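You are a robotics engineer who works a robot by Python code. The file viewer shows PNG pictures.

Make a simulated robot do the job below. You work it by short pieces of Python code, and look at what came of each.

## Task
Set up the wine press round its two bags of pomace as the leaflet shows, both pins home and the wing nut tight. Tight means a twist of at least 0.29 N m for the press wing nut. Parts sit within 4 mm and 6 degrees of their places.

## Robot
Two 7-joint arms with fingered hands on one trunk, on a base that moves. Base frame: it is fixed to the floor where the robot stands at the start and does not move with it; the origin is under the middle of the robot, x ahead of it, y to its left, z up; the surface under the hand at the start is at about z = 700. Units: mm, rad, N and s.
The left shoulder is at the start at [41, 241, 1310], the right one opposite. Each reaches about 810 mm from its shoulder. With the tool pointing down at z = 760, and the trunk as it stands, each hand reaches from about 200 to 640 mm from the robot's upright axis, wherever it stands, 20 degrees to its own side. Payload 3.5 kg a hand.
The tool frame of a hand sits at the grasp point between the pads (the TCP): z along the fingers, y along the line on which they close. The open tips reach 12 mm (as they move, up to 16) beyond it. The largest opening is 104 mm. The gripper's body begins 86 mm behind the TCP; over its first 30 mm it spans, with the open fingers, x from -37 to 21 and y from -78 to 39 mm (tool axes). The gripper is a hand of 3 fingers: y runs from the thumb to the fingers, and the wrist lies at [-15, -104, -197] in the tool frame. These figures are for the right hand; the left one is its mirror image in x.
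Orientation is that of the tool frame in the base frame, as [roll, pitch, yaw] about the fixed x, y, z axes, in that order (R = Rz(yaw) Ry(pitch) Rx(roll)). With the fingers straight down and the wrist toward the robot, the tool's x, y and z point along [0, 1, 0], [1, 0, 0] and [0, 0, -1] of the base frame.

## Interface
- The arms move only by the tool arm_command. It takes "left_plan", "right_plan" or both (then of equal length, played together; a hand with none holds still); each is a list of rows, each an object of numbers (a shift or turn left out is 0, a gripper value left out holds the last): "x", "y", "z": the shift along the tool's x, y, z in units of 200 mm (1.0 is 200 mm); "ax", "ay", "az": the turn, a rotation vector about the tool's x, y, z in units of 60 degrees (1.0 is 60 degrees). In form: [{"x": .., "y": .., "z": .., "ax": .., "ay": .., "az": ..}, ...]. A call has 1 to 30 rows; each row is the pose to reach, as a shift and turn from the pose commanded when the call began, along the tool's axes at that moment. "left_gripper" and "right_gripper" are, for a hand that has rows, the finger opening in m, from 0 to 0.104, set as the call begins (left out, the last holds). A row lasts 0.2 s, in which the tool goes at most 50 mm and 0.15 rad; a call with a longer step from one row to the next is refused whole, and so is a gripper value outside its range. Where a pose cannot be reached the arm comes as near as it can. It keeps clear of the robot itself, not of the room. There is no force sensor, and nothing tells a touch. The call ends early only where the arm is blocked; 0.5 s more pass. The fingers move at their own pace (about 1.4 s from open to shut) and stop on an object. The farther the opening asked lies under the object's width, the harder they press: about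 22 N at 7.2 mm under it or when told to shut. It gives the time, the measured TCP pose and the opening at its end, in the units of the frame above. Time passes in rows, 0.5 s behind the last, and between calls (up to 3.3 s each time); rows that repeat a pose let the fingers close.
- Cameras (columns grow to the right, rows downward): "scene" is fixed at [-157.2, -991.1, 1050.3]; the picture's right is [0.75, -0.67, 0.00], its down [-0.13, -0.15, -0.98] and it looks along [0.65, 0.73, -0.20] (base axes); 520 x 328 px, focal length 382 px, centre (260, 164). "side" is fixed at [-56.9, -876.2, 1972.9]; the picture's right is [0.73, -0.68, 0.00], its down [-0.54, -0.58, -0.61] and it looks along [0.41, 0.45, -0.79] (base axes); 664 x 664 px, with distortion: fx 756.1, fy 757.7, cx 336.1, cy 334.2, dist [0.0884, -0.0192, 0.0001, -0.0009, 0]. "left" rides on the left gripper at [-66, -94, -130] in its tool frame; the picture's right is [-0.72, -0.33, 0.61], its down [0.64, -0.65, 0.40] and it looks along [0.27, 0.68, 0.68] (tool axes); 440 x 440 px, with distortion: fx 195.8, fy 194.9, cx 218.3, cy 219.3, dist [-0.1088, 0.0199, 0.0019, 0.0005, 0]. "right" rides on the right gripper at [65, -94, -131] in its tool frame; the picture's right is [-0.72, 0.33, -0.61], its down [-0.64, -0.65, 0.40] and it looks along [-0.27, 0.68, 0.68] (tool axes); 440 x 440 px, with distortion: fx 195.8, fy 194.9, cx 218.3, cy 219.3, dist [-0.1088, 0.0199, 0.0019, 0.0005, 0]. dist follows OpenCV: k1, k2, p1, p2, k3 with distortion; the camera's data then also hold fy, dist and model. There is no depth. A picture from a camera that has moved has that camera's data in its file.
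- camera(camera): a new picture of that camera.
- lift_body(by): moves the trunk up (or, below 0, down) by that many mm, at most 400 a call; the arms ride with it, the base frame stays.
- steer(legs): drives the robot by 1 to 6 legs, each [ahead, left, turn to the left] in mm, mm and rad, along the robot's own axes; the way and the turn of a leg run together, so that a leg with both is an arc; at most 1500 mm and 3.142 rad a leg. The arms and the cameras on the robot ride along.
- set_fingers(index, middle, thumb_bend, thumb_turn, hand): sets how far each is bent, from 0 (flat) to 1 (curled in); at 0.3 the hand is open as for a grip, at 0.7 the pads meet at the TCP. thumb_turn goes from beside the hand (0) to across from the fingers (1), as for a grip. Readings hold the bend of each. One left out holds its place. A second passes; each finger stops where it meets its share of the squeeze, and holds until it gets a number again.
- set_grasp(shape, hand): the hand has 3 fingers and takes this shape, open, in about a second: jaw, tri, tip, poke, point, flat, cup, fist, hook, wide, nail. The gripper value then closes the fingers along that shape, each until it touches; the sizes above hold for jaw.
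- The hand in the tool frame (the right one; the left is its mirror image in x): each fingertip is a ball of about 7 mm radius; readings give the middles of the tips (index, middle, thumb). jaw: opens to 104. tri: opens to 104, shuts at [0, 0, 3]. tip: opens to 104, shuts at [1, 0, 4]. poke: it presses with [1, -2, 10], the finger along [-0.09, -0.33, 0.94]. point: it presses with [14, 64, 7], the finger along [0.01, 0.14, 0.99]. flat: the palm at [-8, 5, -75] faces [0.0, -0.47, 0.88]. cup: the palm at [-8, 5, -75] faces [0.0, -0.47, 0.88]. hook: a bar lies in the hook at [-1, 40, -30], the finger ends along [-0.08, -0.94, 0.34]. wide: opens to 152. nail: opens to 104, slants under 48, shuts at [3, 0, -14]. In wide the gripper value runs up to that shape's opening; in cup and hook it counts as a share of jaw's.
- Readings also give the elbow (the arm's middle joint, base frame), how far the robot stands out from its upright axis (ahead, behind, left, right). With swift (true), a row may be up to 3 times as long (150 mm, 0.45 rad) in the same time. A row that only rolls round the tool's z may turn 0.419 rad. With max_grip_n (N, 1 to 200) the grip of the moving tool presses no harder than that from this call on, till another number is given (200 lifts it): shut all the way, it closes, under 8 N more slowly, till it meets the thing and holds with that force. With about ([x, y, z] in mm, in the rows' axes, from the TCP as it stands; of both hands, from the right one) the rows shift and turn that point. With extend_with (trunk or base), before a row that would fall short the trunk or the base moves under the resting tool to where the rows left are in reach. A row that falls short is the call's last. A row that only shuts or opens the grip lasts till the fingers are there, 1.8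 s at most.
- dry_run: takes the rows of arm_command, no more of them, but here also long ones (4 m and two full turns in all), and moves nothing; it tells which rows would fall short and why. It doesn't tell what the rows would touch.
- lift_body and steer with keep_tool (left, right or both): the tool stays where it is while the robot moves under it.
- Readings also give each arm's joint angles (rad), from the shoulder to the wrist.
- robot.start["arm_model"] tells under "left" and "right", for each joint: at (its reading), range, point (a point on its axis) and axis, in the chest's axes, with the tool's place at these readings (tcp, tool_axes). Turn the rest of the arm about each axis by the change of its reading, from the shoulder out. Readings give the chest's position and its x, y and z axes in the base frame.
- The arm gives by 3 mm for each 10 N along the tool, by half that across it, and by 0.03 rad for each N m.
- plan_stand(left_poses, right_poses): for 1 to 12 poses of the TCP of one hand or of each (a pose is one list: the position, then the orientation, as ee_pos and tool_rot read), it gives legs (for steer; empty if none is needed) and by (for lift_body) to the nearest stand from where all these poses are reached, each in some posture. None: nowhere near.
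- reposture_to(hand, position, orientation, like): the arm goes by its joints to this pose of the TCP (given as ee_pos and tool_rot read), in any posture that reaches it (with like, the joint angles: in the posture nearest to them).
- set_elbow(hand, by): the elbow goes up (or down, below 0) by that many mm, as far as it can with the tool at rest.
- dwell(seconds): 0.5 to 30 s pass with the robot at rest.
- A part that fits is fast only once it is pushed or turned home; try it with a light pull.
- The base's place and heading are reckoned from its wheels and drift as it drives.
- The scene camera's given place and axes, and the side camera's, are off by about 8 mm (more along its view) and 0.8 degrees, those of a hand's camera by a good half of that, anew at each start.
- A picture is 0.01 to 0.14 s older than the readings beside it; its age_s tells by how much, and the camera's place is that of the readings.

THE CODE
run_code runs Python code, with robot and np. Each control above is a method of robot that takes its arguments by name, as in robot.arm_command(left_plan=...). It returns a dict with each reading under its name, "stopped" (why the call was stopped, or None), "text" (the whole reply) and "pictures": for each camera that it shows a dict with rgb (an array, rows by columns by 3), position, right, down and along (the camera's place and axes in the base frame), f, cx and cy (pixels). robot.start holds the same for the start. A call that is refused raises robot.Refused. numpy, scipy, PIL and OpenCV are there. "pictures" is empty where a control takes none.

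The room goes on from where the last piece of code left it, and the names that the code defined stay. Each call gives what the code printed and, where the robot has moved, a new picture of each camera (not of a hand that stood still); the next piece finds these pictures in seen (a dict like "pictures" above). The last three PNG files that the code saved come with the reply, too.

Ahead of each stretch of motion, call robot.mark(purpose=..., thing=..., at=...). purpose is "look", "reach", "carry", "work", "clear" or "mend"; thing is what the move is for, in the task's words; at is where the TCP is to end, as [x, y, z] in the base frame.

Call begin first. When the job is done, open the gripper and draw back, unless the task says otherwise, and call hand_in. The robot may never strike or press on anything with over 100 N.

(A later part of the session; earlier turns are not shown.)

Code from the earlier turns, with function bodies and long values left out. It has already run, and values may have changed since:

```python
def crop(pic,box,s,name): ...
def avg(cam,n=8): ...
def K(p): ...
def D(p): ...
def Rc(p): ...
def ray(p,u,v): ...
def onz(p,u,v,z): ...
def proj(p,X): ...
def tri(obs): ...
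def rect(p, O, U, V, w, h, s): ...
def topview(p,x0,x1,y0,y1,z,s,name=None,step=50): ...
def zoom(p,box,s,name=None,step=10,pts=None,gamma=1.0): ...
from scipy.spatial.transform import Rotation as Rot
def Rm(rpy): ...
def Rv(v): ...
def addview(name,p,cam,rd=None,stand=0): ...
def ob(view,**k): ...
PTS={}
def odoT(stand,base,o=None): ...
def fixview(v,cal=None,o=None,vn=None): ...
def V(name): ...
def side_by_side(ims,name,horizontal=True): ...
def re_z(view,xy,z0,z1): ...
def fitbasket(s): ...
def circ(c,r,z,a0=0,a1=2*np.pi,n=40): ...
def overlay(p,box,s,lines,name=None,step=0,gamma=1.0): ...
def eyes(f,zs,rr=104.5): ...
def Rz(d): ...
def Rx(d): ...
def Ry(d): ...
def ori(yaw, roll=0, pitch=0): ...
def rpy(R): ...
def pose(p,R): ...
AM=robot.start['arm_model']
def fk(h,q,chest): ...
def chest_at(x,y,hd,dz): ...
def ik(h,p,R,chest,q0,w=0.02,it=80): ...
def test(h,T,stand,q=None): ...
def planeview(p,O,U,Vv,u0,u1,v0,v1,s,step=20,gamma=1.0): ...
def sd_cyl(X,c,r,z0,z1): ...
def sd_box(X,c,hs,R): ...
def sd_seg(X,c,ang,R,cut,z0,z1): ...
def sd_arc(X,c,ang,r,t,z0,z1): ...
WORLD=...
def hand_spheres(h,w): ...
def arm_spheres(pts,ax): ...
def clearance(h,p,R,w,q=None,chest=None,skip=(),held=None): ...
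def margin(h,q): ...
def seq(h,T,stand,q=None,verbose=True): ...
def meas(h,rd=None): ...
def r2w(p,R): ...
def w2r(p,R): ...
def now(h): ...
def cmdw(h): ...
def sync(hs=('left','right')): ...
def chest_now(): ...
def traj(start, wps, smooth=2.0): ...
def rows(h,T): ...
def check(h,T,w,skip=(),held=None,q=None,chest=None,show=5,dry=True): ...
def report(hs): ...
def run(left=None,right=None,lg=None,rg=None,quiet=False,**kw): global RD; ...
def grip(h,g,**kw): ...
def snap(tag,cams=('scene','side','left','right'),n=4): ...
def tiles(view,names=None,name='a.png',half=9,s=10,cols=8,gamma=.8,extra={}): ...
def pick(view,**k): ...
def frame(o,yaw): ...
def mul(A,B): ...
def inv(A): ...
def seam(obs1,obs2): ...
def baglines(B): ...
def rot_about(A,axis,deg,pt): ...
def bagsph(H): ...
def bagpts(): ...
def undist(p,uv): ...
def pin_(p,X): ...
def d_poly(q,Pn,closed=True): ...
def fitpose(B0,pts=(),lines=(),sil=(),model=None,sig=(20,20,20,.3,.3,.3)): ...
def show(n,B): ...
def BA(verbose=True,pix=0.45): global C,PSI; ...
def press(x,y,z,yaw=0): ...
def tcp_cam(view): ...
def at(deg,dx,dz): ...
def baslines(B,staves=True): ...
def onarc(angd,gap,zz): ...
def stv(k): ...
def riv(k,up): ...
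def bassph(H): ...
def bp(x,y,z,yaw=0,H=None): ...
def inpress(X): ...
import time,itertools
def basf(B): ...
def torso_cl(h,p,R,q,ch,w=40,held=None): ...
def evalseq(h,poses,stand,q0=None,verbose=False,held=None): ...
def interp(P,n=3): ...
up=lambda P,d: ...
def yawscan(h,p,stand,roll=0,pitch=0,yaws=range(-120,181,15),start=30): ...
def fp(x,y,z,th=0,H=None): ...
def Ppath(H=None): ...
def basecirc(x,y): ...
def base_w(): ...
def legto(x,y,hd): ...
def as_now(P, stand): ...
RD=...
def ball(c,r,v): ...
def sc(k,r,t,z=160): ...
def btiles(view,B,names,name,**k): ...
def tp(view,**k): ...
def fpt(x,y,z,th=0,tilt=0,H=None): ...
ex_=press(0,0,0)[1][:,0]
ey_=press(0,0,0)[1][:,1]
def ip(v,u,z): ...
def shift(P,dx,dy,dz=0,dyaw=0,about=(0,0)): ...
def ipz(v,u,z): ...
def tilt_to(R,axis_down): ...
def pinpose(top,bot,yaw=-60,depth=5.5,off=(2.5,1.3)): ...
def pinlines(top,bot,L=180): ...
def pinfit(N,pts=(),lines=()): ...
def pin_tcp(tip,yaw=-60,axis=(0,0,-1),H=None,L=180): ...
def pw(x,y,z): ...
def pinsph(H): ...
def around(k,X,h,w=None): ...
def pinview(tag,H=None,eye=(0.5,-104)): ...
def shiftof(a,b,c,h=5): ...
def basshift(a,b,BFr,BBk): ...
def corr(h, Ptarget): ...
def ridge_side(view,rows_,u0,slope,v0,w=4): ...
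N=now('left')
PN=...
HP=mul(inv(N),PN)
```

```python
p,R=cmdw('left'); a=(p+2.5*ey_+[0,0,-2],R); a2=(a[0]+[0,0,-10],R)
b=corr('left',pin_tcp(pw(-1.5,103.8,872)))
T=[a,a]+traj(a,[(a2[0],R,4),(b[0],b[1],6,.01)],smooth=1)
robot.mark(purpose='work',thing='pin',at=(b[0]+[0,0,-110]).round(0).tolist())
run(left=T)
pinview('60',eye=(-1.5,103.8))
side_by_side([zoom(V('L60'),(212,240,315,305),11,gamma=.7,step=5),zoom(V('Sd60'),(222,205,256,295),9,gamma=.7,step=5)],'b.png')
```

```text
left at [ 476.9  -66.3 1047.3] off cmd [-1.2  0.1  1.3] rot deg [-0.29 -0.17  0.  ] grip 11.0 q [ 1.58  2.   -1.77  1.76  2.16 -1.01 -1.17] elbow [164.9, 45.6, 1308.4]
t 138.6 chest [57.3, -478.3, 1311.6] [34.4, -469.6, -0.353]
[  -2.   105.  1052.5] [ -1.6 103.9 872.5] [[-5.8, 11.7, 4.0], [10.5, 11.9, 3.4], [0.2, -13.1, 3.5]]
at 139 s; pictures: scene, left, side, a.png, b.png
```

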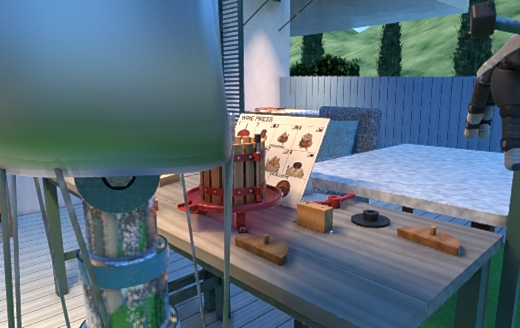

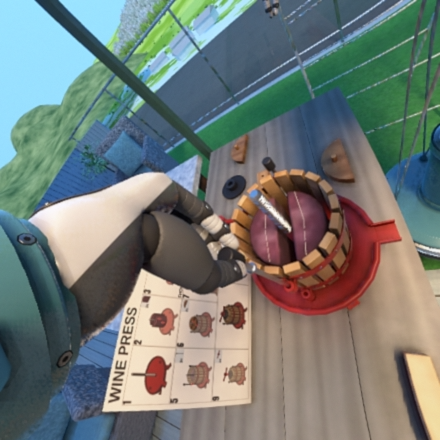

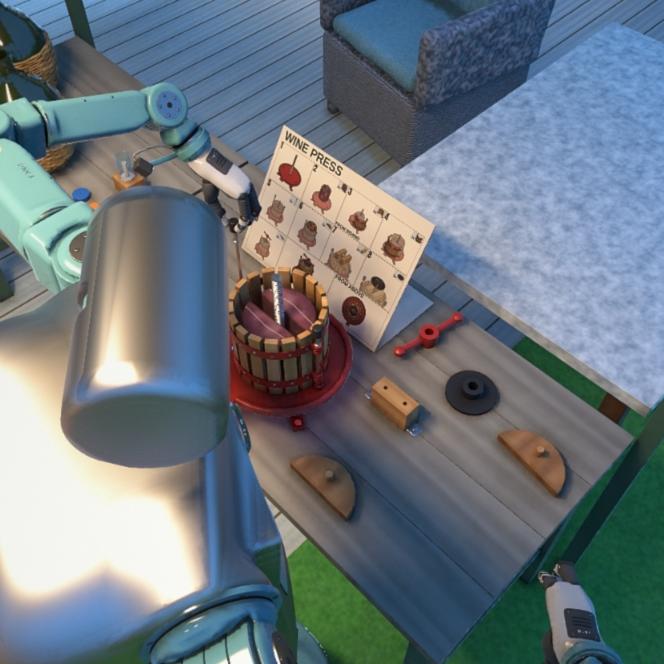

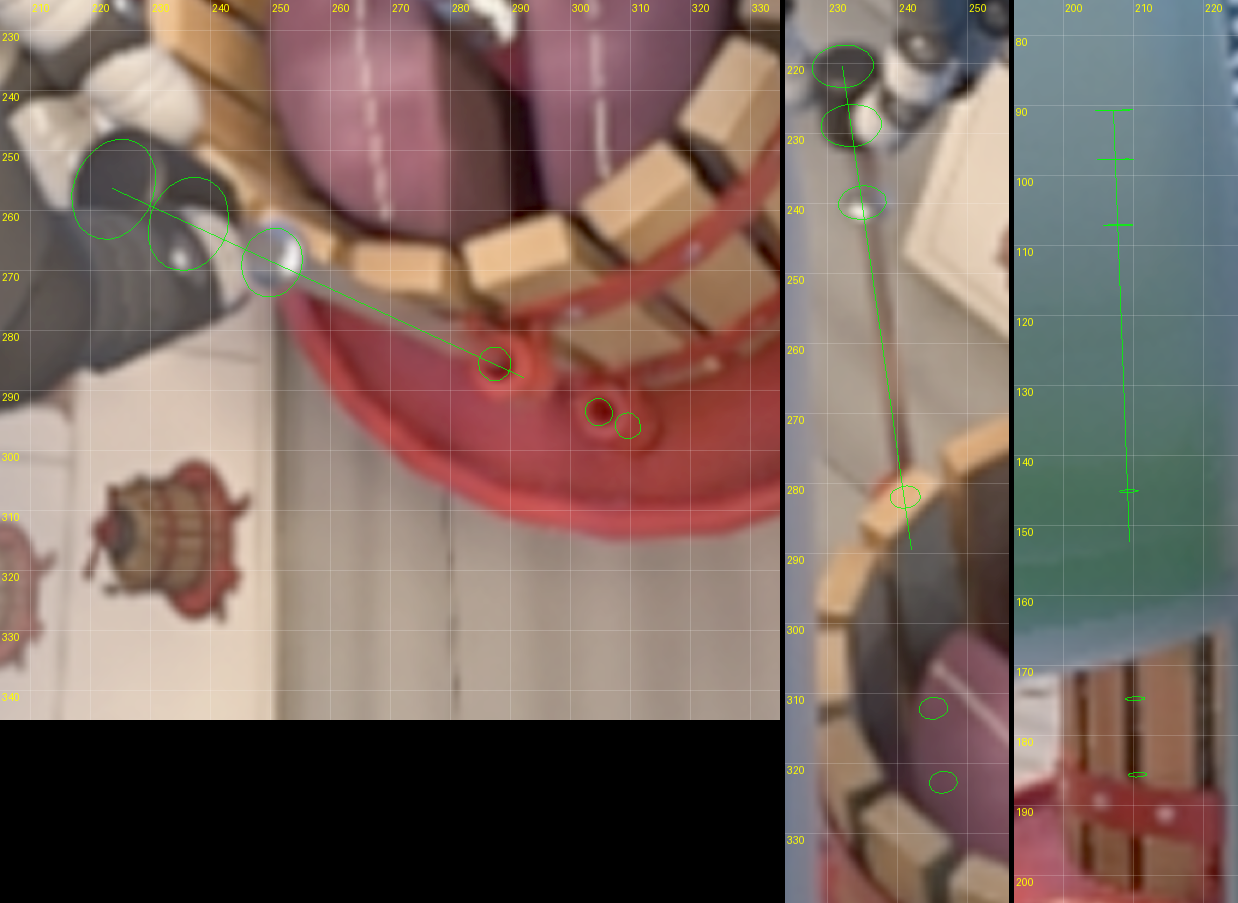

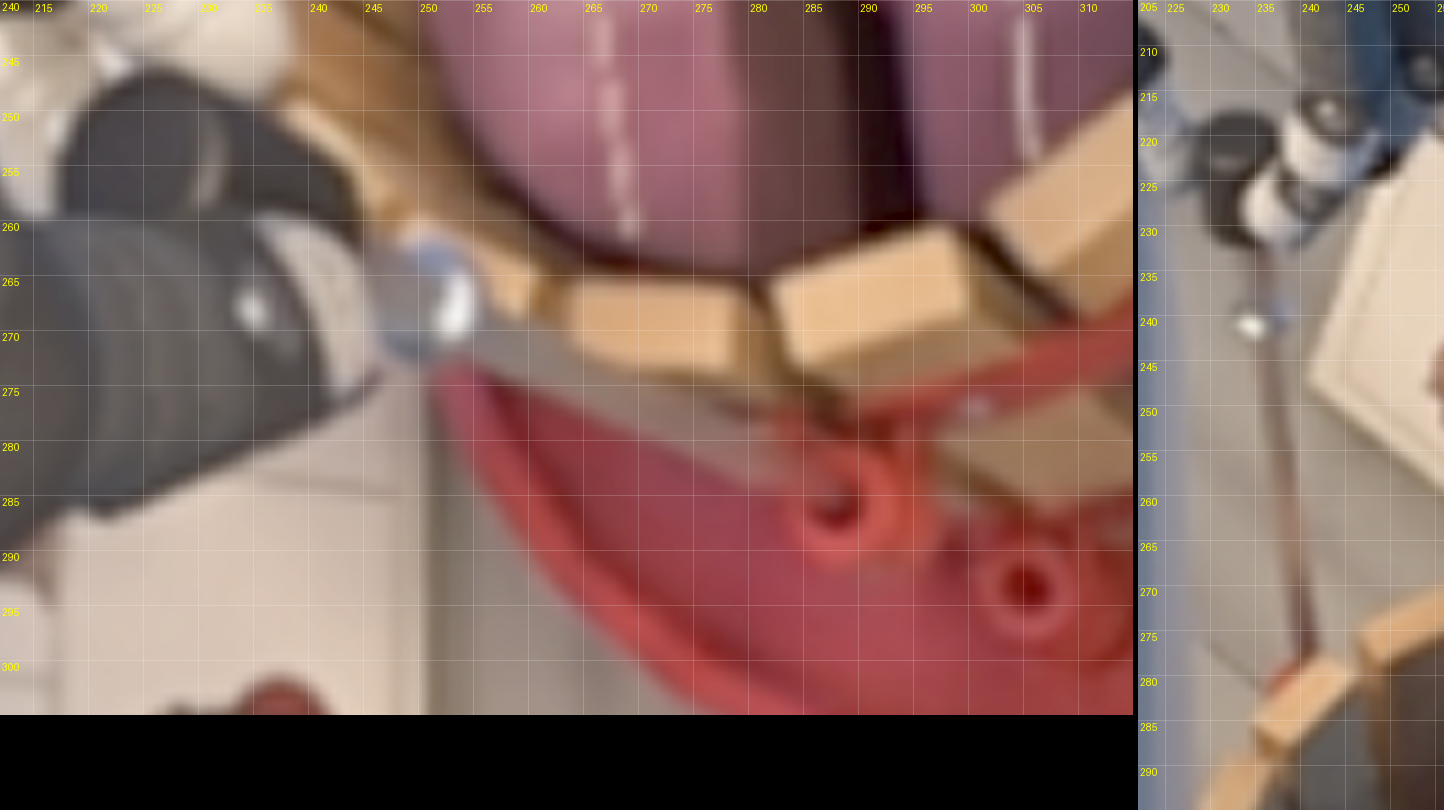

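```python
p,R=cmdw('left'); d=0.6*ex_-0.5*ey_
T=traj((p,R),[(p+d+[0,0,-58],R,16),(p+d+[0,0,-86],R,7)],smooth=1)
robot.mark(purpose='work',thing='pin',at=(p+[0,0,-110]).round(0).tolist())
run(left=T)
pinview('61',eye=(-1.5,103.8))
side_by_side([zoom(V('L61'),(212,240,315,305),11,gamma=.7,step=5),zoom(V('Sd61'),(225,240,259,300),11,gamma=.7,step=5)],'b.png')
```

```text
left at [477.7 -66.  961.3] off cmd [-1.   0.9  1.3] rot deg [-0.29 -0.17  0.  ] grip 11.0 q [ 1.62  1.89 -2.08  1.65  2.3  -0.79 -1.4 ] elbow [195.3, 42.8, 1299.0]
t 140.8 chest [57.3, -478.3, 1311.6] [34.4, -469.6, -0.353]
[ -1.2 105.2 966.5] [ -0.8 104.2 786.5] [[-5.8, 11.7, 4.0], [10.5, 11.9, 3.4], [0.2, -13.1, 3.5]]
at 141 s; pictures: scene, left, side, a.png, b.png
```

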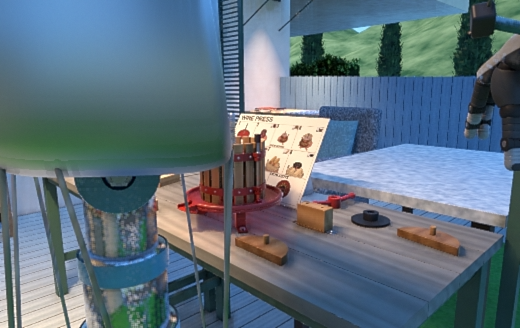

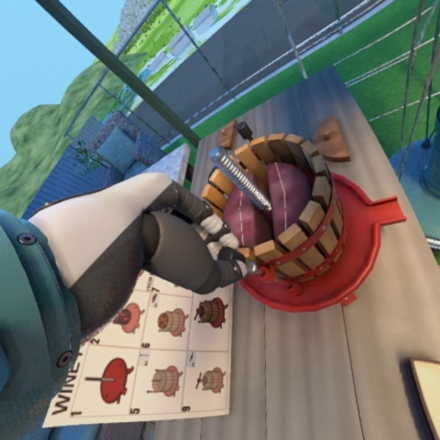

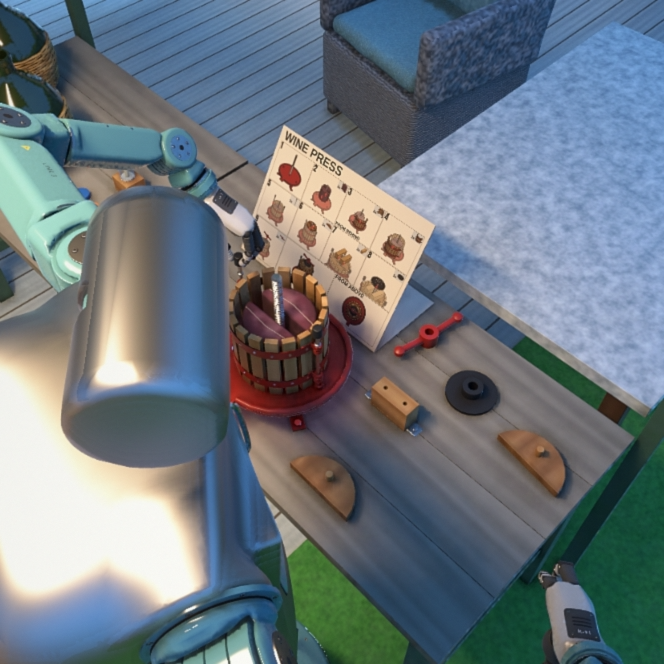

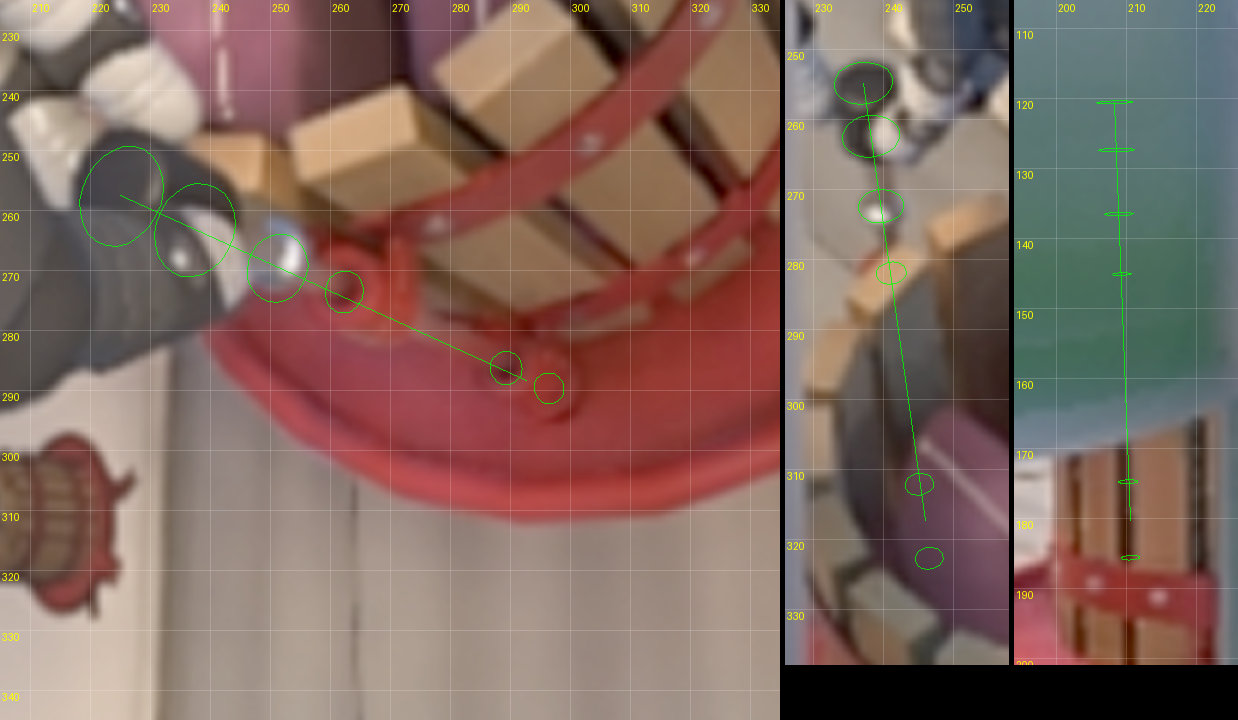

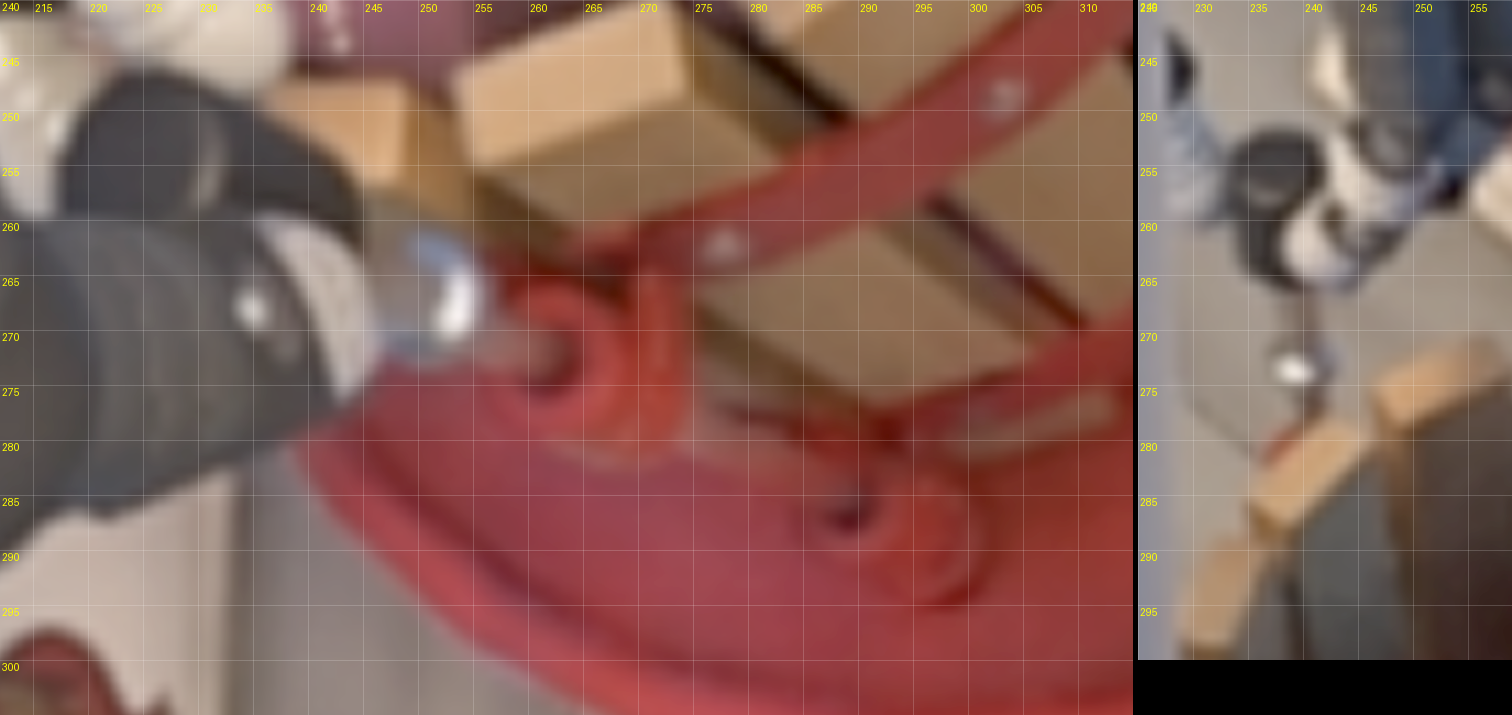

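```python
p,R=cmdw('left')
T=traj((p,R),[(p+0.4*ex_-0.3*ey_+[0,0,-26.5],R,5)],smooth=1)
robot.mark(purpose='work',thing='pin',at=T[-1][0].round(0).tolist())
run(left=T)
pinview('62',eye=(-1.0,103.8))
side_by_side([zoom(V(k),(212,240,285,290),10,gamma=.7,step=5) for k in('L61','L62')],'b.png')
```

```text
left at [478.4 -67.3 938.8] off cmd [-0.7 -0.1  5.3] rot deg [-0.23 -0.27  0.06] grip 10.5 q [ 1.65  1.84 -2.2   1.6   2.38 -0.74 -1.49] elbow [208.5, 39.3, 1295.5]
t 142.3 chest [57.5, -477.9, 1312.8] [34.3, -469.6, -0.353]
[ -0.6 103.9 944. ] [  0.2 103.  764. ] [[-6.1, 12.2, 3.3], [10.5, 11.9, 3.4], [0.6, -13.8, 2.7]]
at 142 s; pictures: scene, left, side, a.png, b.png
```

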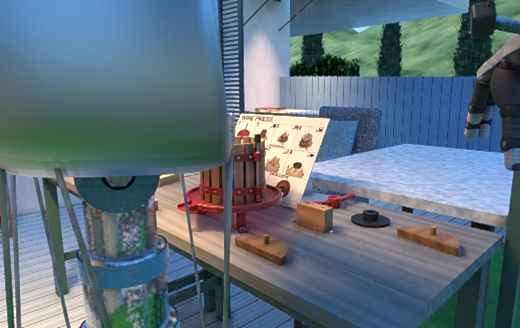

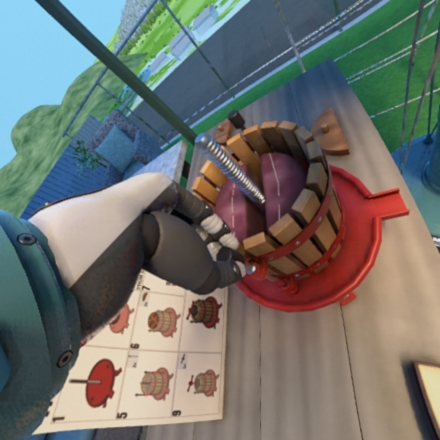

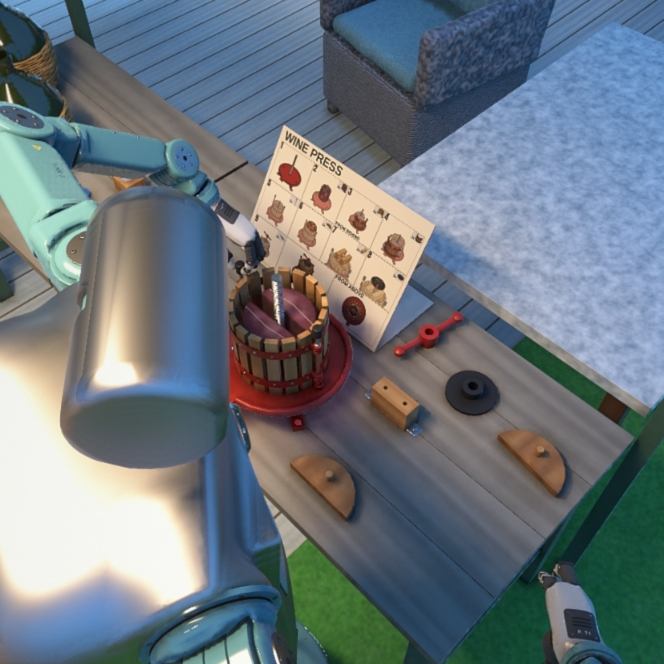

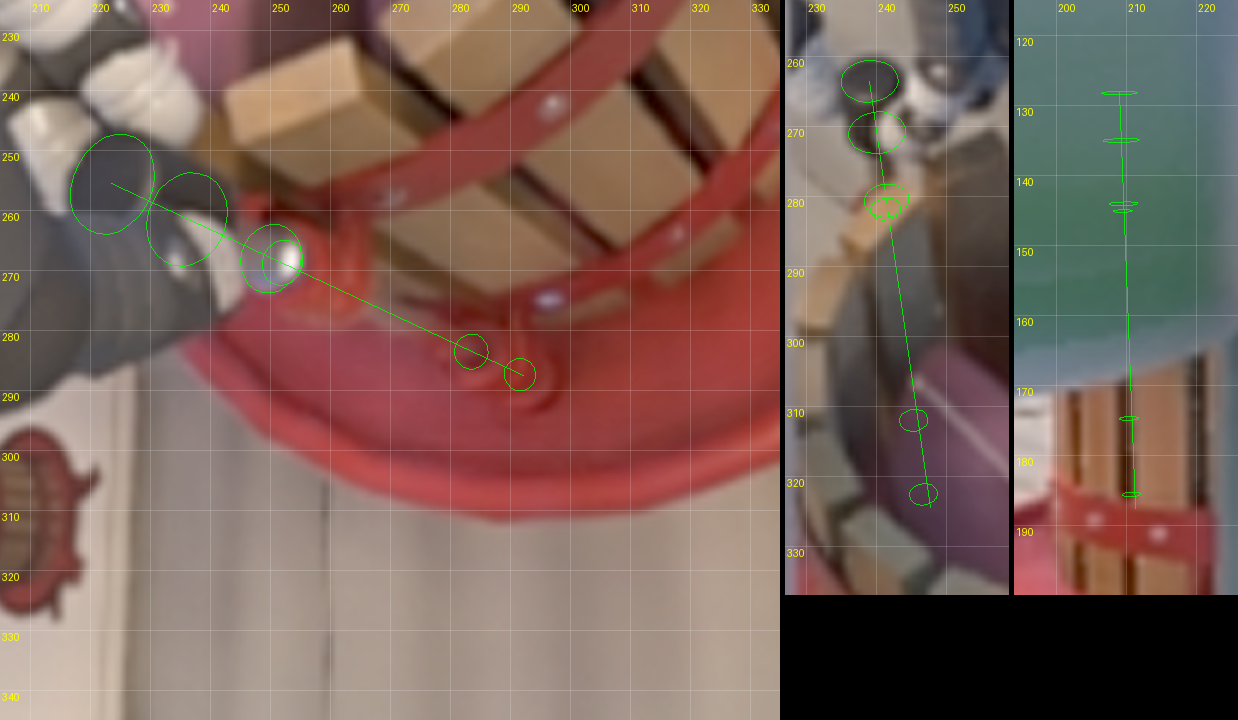

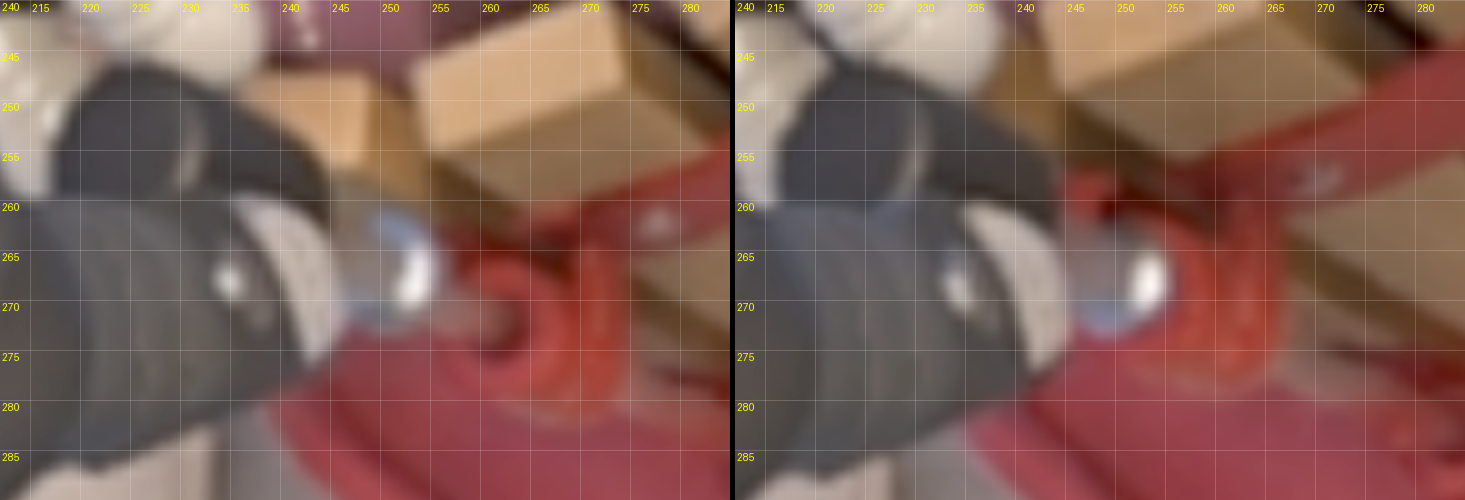

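```python
def pl(P):
    p,R=w2r(np.array(P[0],float),P[1]); return list(map(float,p))+list(map(float,Rot.from_matrix(R).as_euler('xyz')))
def stand_for(left=(),right=()):
    k={}
    if left: k['left_poses']=[pl(x) for x in left]
    if right: k['right_poses']=[pl(x) for x in right]
    d=robot.plan_stand(**k); print(d['text'][:300].replace('\n',' | '))
    if d.get('legs'):
        p,R=base_w(); 
        for a,l,th in d['legs']:
            Vm=np.array([[np.sin(th),-(1-np.cos(th))],[1-np.cos(th),np.sin(th)]])/th if abs(th)>1e-4 else np.eye(2)
            p=p+R@np.r_[Vm@[a,l],0]; R=R@Rz(np.degrees(th))
        print('   ->',p.round(),np.degrees(np.arctan2(R[1,0],R[0,0])).round(),d.get('by'))
RP=[((701,-640,733),ori(-70)),((443,-170,916),ori(110)),((724,-462,718),ori(0)),((757,-314,722),ori(60)),((483,-169,1015),ori(60)),((483,-169,975),ori(120)),((483,-169,975),ori(0))]
LP=[((334,80,720),ori(0)),((538,315,720),ori(-70)),((483,-140,925),ori(-90))]
stand_for(LP,RP); stand_for(right=RP); stand_for(right=RP[2:],left=LP); stand_for(right=RP[:2])
t0=time.time(); res=[]
def feas(h,p,yaws,stand,**k):
    ch=chest_at(*stand); out=[]; q=np.array(AM[h]['at'])
    for i,y in enumerate(yaws):
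        R=ori(y,**k); q,e,pts=ik(h,np.array(p,float),R,ch,q,it=40 if i==0 else 24)
        out.append(min(margin(h,q).min()*150-e*5,torso_cl(h,np.array(p,float),R,q,ch),(575-np.linalg.norm(pts[5]-pts[1]))*1.5))
    return np.round(out)
for st_ in[(80,-100,15,-220),(80,-140,15,-200),(80,-100,25,-200),(80,-60,20,-150)]:
    print(st_,'pl2',feas('right',(701,-640,733),(-30,-60,-90),st_),'plF',feas('right',(443,-170,940),(60,90,120,150),st_),'disc',feas('right',(724,-462,718),(-20,10),st_),'nut',feas('right',(757,-314,722),(45,60,82),st_),feas('right',(757,-314,722),(82,),st_,roll=-25),'top',feas('right',(483,-169,1000),(150,120,90,60,30,0,-30,-60),st_),'blk',feas('left',(538,315,720),(-70,),st_),feas('left',(334,80,720),(-90,-180),st_),feas('left',(334,80,720),(0,),st_),feas('left',(483,-170,950),(-90,),st_))
```

```text
legs: None | by: None
legs: [[0.0, 150.0, 0.0], [0.0, 0.0, 0.524]] | by: -300.0
   -> [  89. -335.    0.] 10.0 -300.0
legs: None | by: None
legs: [[75.0, 150.0, 0.0], [0.0, 0.0, 0.262]] | by: -200.0
   -> [ 159. -361.    0.] -5.0 -200.0
(80, -100, 15, -220) pl2 [67. 58.  5.] plF [ 1. 31. 63. 42.] disc [114. 102.] nut [  41.    4. -178.] [62.] top [31. 76. 63. 33. 16. 19. 28. 32.] blk [12.] [66. 19.] [8.] [39.]
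(80, -140, 15, -200) pl2 [87. 72. 16.] plF [ 7. 35. 69. 52.] disc [116. 109.] nut [  37.    2. -185.] [58.] top [38. 84. 65. 36. 21. 28. 33. 37.] blk [-77.] [77. 22.] [15.] [54.]
(80, -100, 25, -200) pl2 [85. 81. 33.] plF [-197.    6.   37.   42.] disc [119. 128.] nut [ 79.  42. -12.] [97.] top [ 34.  67.  36.   7. -91. -67.  14.  19.] blk [-122.] [78. 20.] [10.] [11.]
(80, -60, 20, -150) pl2 [ 11.  10. -56.] plF [-132.   15.   45.   42.] disc [90. 56.] nut [  16.   -8. -224.] [31.] top [  36.   71.   39.    8. -120. -137.    3.   15.] blk [-14.] [87. 28.] [-11.] [11.]
at 142 s; pictures: scene, side
```

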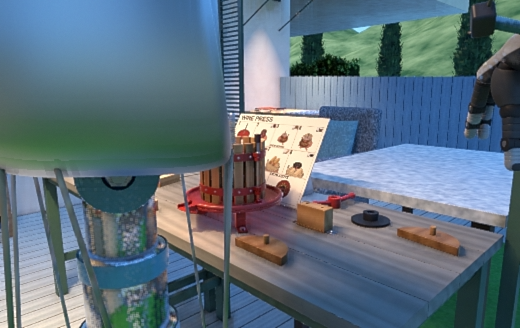

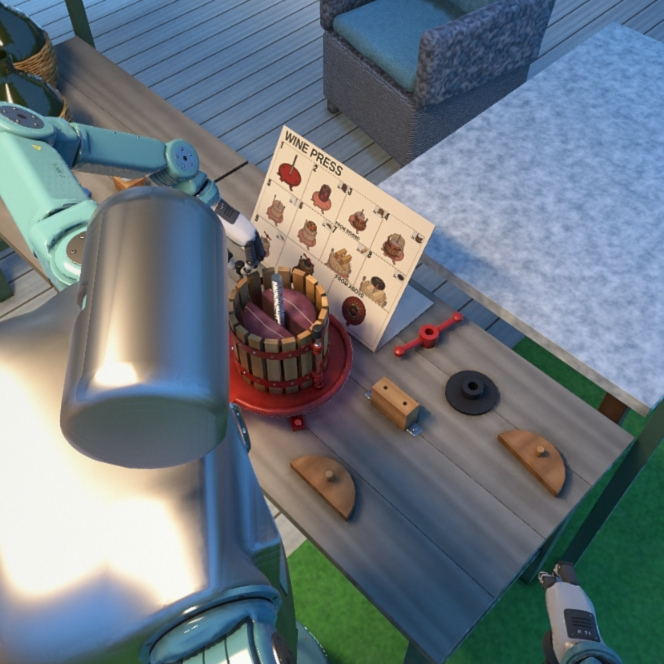

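```python
WORLD['pinL']=lambda X,c=pw(-1,104,0)[:2]:sd_cyl(X,c,8.3,894,943)
side_by_side([topview(V(k),340,440,-500,-325,720.3,4.5,step=20) for k in('R37','Sd62')],'a.png')
side_by_side([topview(V(k),340,440,-500,-325,720.3,4.5,step=20) for k in('L37','L54')],'b.png')
q0=np.array(RD['left_joint angles']); ch=chest_now()
for yaw,roll,pitch in[(-90,0,0),(-90,-6,0),(-90,-6,10),(-90,-10,12),(-105,-6,5),(-75,-6,10)]:
    R=ori(yaw,roll,pitch); out=[]
    for p in(np.array([382,-413,735.]),pw(39.5,0,918)):
        q,e,pts=ik('left',p,R,ch,q0); c=clearance('left',p,R,30,q,ch,skip=('pl1','table','bagB','bagF'))
        out.append((round(e),round(margin('left',q).min(),2),round(torso_cl('left',p,R,q,ch)),[(k[0]+'-'+k[1],round(v)) for k,v in sorted(c.items(),key=lambda a:a[1])[:3]]))
    print(yaw,roll,pitch,out)
```

```text
-90 0 0 [(0, np.float64(0.26), 126, [('arm-basR', 11), ('arm-pinR', 33), ('arm-basB', 36)]), (0, np.float64(0.56), 284, [('fingers-basB', 11), ('hand-spindle', 13), ('fingers-spindle', 23)])]
-90 -6 0 [(0, np.float64(1.0), 138, [('arm-basR', 2), ('arm-pinR', 9), ('arm-basB', 13)]), (0, np.float64(0.62), 282, [('fingers-basB', 10), ('hand-spindle', 22), ('fingers-spindle', 23)])]
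-90 -6 10 [(0, np.float64(0.0), 129, [('arm-pinR', 31), ('arm-basR', 34), ('arm-basB', 40)]), (0, np.float64(0.85), 283, [('fingers-basB', 6), ('fingers-spindle', 22), ('hand-spindle', 24)])]
-90 -10 12 [(0, np.float64(0.95), 137, [('arm-pinR', 26), ('arm-basR', 37), ('arm-basB', 38)]), (0, np.float64(0.87), 281, [('fingers-basB', 4), ('fingers-spindle', 22), ('hand-spindle', 30)])]
-105 -6 5 [(0, np.float64(1.05), 143, [('arm-pinR', 11), ('arm-basR', 20), ('arm-basB', 20)]), (0, np.float64(0.78), 280, [('fingers-basB', 13), ('fingers-spindle', 17), ('hand-spindle', 19)])]
-75 -6 10 [(0, np.float64(0.0), 108, [('arm-basR', 36), ('arm-pinR', 45), ('arm-basB', 53)]), (0, np.float64(0.84), 285, [('fingers-basB', 2), ('fingers-spindle', 24), ('hand-spindle', 26)])]
at 142 s; pictures: a.png, b.png
```

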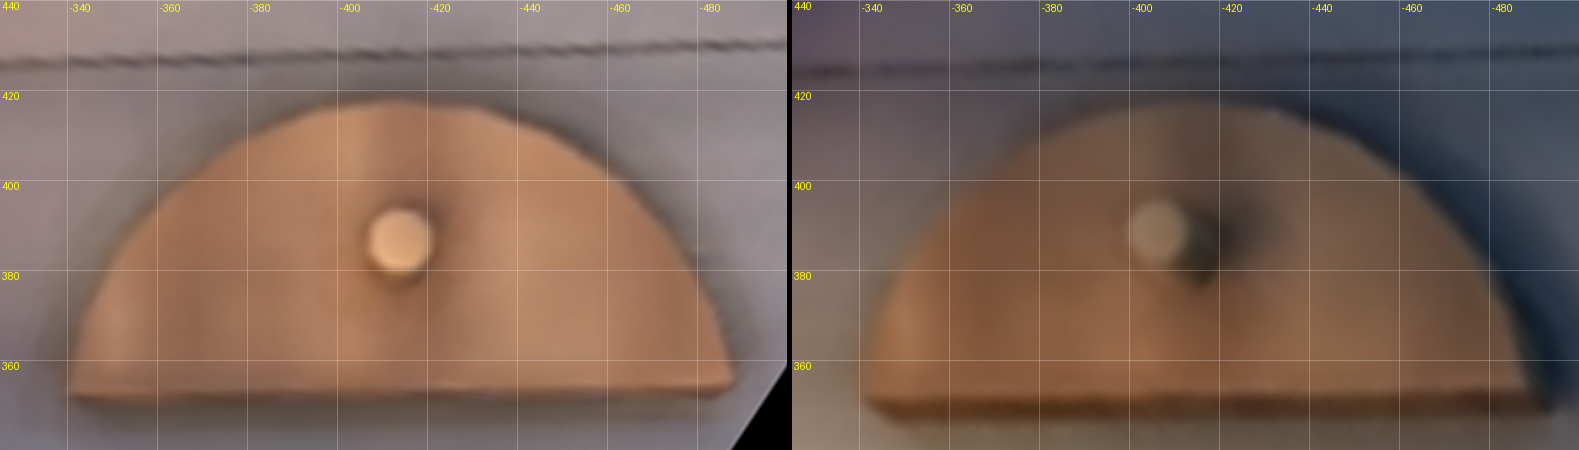

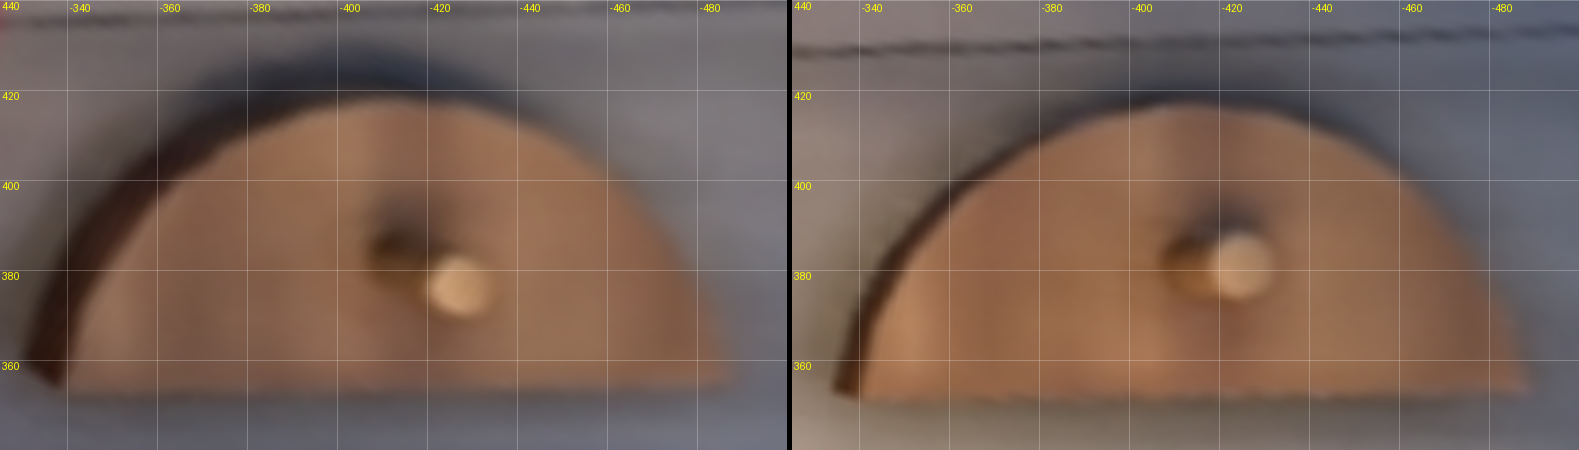

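```python
PL1=frame((382.0-40*np.cos(np.radians(1)),-413.3-40*np.sin(np.radians(1)),701.3),1.0)
for yaw,roll,pitch in[(-80,0,0),(-70,0,0),(-60,0,0),(-70,-4,0),(-60,-6,0)]:
    R=ori(yaw,roll,pitch); out=[]
    for p in(np.array([382,-413,735.]),pw(39.5,0,918)):
        q,e,pts=ik('left',p,R,ch,q0); c=clearance('left',p,R,26,q,ch,skip=('pl1','table','bagB','bagF'))
        out.append((round(e),q.round(1).tolist(),round(torso_cl('left',p,R,q,ch)),[(k[0]+'-'+k[1],round(v)) for k,v in sorted(c.items(),key=lambda a:a[1])[:3]]))
    print(yaw,roll,pitch,out)
def knobpose(top,yaw,h='left',depth=5.5,roll=0):
    R=ori(yaw,roll); sx=1 if h=='left' else -1
    return np.array(top,float)+[0,0,-depth-3.5]-R@np.array([sx*2.0,0.5,3.5]),R
K=knobpose(PTS['k1'],-72); print(K[0])
p,R=cmdw('left'); p0=p+[0,0,3.5]
T=[(p0,R),(p0+[0,0,1.5],R)]+traj((p0+[0,0,1.5],R),[(p0+[0,0,36],R,13),((395,-130,972),ori(-64),34),((372,-290,950),ori(-68),42),((378,-400,860),ori(-72),42),(K[0]+[0,0,40],K[1],36),(K[0],K[1],15)],smooth=2)
check('left',T,30,skip=('pl1',),show=8)
```

```text
-80 0 0 [(0, [1.1, 0.7, -2.3, 1.6, 2.5, 0.3, -1.4], 106, [('arm-basR', 24), ('arm-pinR', 56), ('arm-basB', 58)]), (0, [0.7, 1.5, -1.3, 1.5, 2.4, -0.7, -1.6], 286, [('fingers-basB', 9), ('hand-spindle', 14), ('fingers-spindle', 23)])]
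-70 0 0 [(0, [1.0, 0.8, -2.2, 1.7, 2.6, 0.4, -1.4], 88, [('arm-basR', 41), ('hand-basR', 67), ('arm-pinR', 73)]), (0, [0.8, 1.5, -1.4, 1.6, 2.4, -0.6, -1.4], 286, [('fingers-basB', 7), ('hand-spindle', 14), ('fingers-spindle', 19)])]
-60 0 0 [(0, [0.9, 0.8, -2.1, 1.7, 2.7, 0.5, -1.5], 71, [('arm-basR', 55), ('hand-basR', 78), ('arm-pinR', 90)]), (0, [0.8, 1.6, -1.5, 1.7, 2.3, -0.4, -1.2], 287, [('fingers-basB', 5), ('hand-spindle', 13), ('fingers-spindle', 13)])]
-70 -4 0 [(0, [1.0, 0.8, -2.3, 1.6, 2.5, 0.3, -1.3], 97, [('arm-basR', 27), ('hand-basR', 57), ('arm-pinR', 61)]), (0, [0.7, 1.5, -1.3, 1.6, 2.4, -0.7, -1.4], 286, [('fingers-basB', 6), ('hand-spindle', 19), ('fingers-spindle', 22)])]
-60 -6 0 [(0, [1.0, 0.8, -2.2, 1.7, 2.6, 0.4, -1.3], 85, [('arm-basR', 38), ('hand-basR', 62), ('arm-pinR', 73)]), (0, [0.8, 1.5, -1.4, 1.6, 2.4, -0.6, -1.3], 286, [('fingers-basB', 4), ('fingers-spindle', 18), ('hand-spindle', 21)])]
[ 379.849 -413.138  734.01 ]
left 23 rows; ik err 0.0 margin 0.11 q [ 0.55  0.86 -1.58  1.67  0.13 -0.32  0.69] [('fingers-basB', 4, 0), ('fingers-pinL', 5, 2), ('fingers-basR', 7, 0), ('fingers-table', 23, 22), ('fingers-spindle', 25, 7), ('arm-basR', 42, 22), ('fingers-bagF', 44, 0), ('fingers-bagB', 45, 0)]
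dry: every row is in reach
left fingertips at the last pose, as now bent (base frame): [[375.0, -419.0, 732.0], [391.0, -414.0, 731.0], [373.0, -392.0, 732.0]]
at 142 s; pictures: scene, side
```

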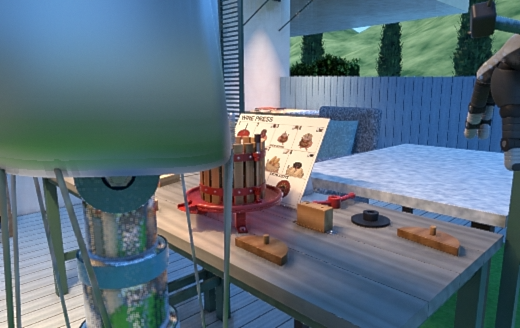

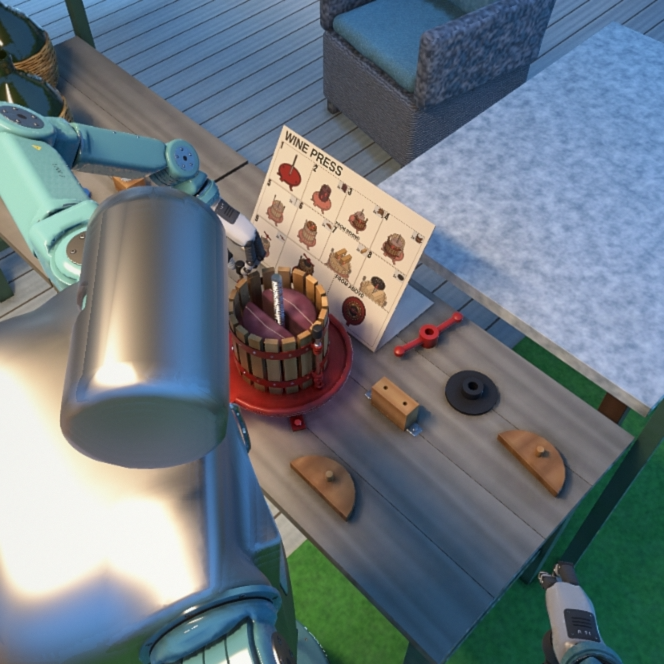

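```python
K=knobpose(PTS['k1'],-76)
p,R=cmdw('left'); p0=p+[0,0,4]
robot.mark(purpose='clear',thing='pin',at=(p0+[0,0,36]).round(0).tolist())
run(left=[(p0,R)],quiet=True)
T=[(p0,R),(p0+[0,0,1.5],R)]+traj((p0+[0,0,1.5],R),[(p0+[0,0,38],R,13),((410,-120,972),ori(-68),34),((398,-300,955),ori(-76),42),((385,-405,870),ori(-76),42),(K[0]+[0,0,40],K[1],36),(K[0],K[1],15)],smooth=2)
check('left',T,30,skip=('pl1',),show=8,dry=False)
run(left=T[:6],lg=30,max_grip_n=12,quiet=True) if False else None
robot.mark(purpose='reach',thing='half plate',at=K[0].round(0).tolist())
run(left=T,lg=30)
```

```text
left 23 rows; ik err 0.0 margin 0.20 q [ 0.53  0.86 -1.52  1.66  0.36 -0.29  0.39] [('fingers-basB', 5, 0), ('fingers-pinL', 5, 2), ('fingers-basR', 7, 0), ('fingers-spindle', 22, 7), ('fingers-table', 23, 22), ('arm-basR', 35, 22), ('fingers-bagF', 45, 0), ('fingers-bagB', 46, 0)]
left at [ 378.3 -411.3  734.2] off cmd [-1.6  1.7  0.2] rot deg [-0.12 -0.15  0.02] grip 29.4 q [ 0.65  0.86 -1.71  1.66  0.11 -0.27  0.73] elbow [343.4, -100.9, 1128.4]
t 148.9 chest [56.3, -476.6, 1314.0] [34.4, -469.6, -0.353]
at 149 s; pictures: scene, left, side
```

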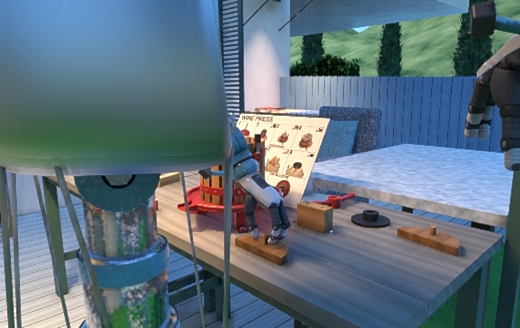

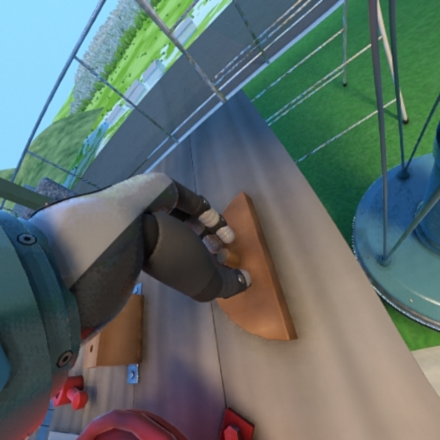

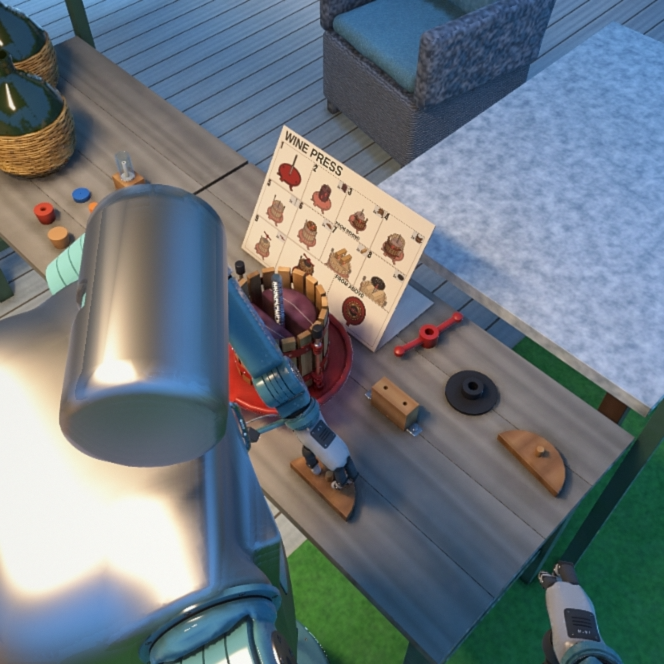

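```python
snap('63',('left','side','scene'))
def platelines(B,R_=76,cut=11):
    a0=np.arccos(cut/R_); a=np.linspace(-a0,a0,25); o=np.stack([R_*np.cos(a),R_*np.sin(a),0*a+19],1); o=np.r_[o,o[:1]]
    L=[o,np.array([o[0],o[0]-[0,0,19],o[-2]-[0,0,19],o[-2]]),circ((40,0),7,39)]
    return [l@B[1].T+B[0] for l in L]
tips=np.array(RD['left_fingertips']); N=now('left'); tw=tips@N[1].T+N[0]
print('knob top in tool',((PTS['k1']-N[0])@N[1]).round(1))
side_by_side([overlay(V(k),around(k,PTS['k1']-[0,0,10],h),s,platelines(PL1)+[(ball(c,7,V(k)),(255,255,0,200)) for c in tw],gamma=.7) for k,h,s in(('L63',110,3.6),('Sd63',42,7))],'a.png')
side_by_side([zoom(V(k),(226,250,340,400),5.5,step=0,gamma=.7) for k in('Sd62','Sd63')],'b.png')
```

```text
knob top in tool [ 3.1  2.6 -5.3]
at 149 s; pictures: a.png, b.png
```

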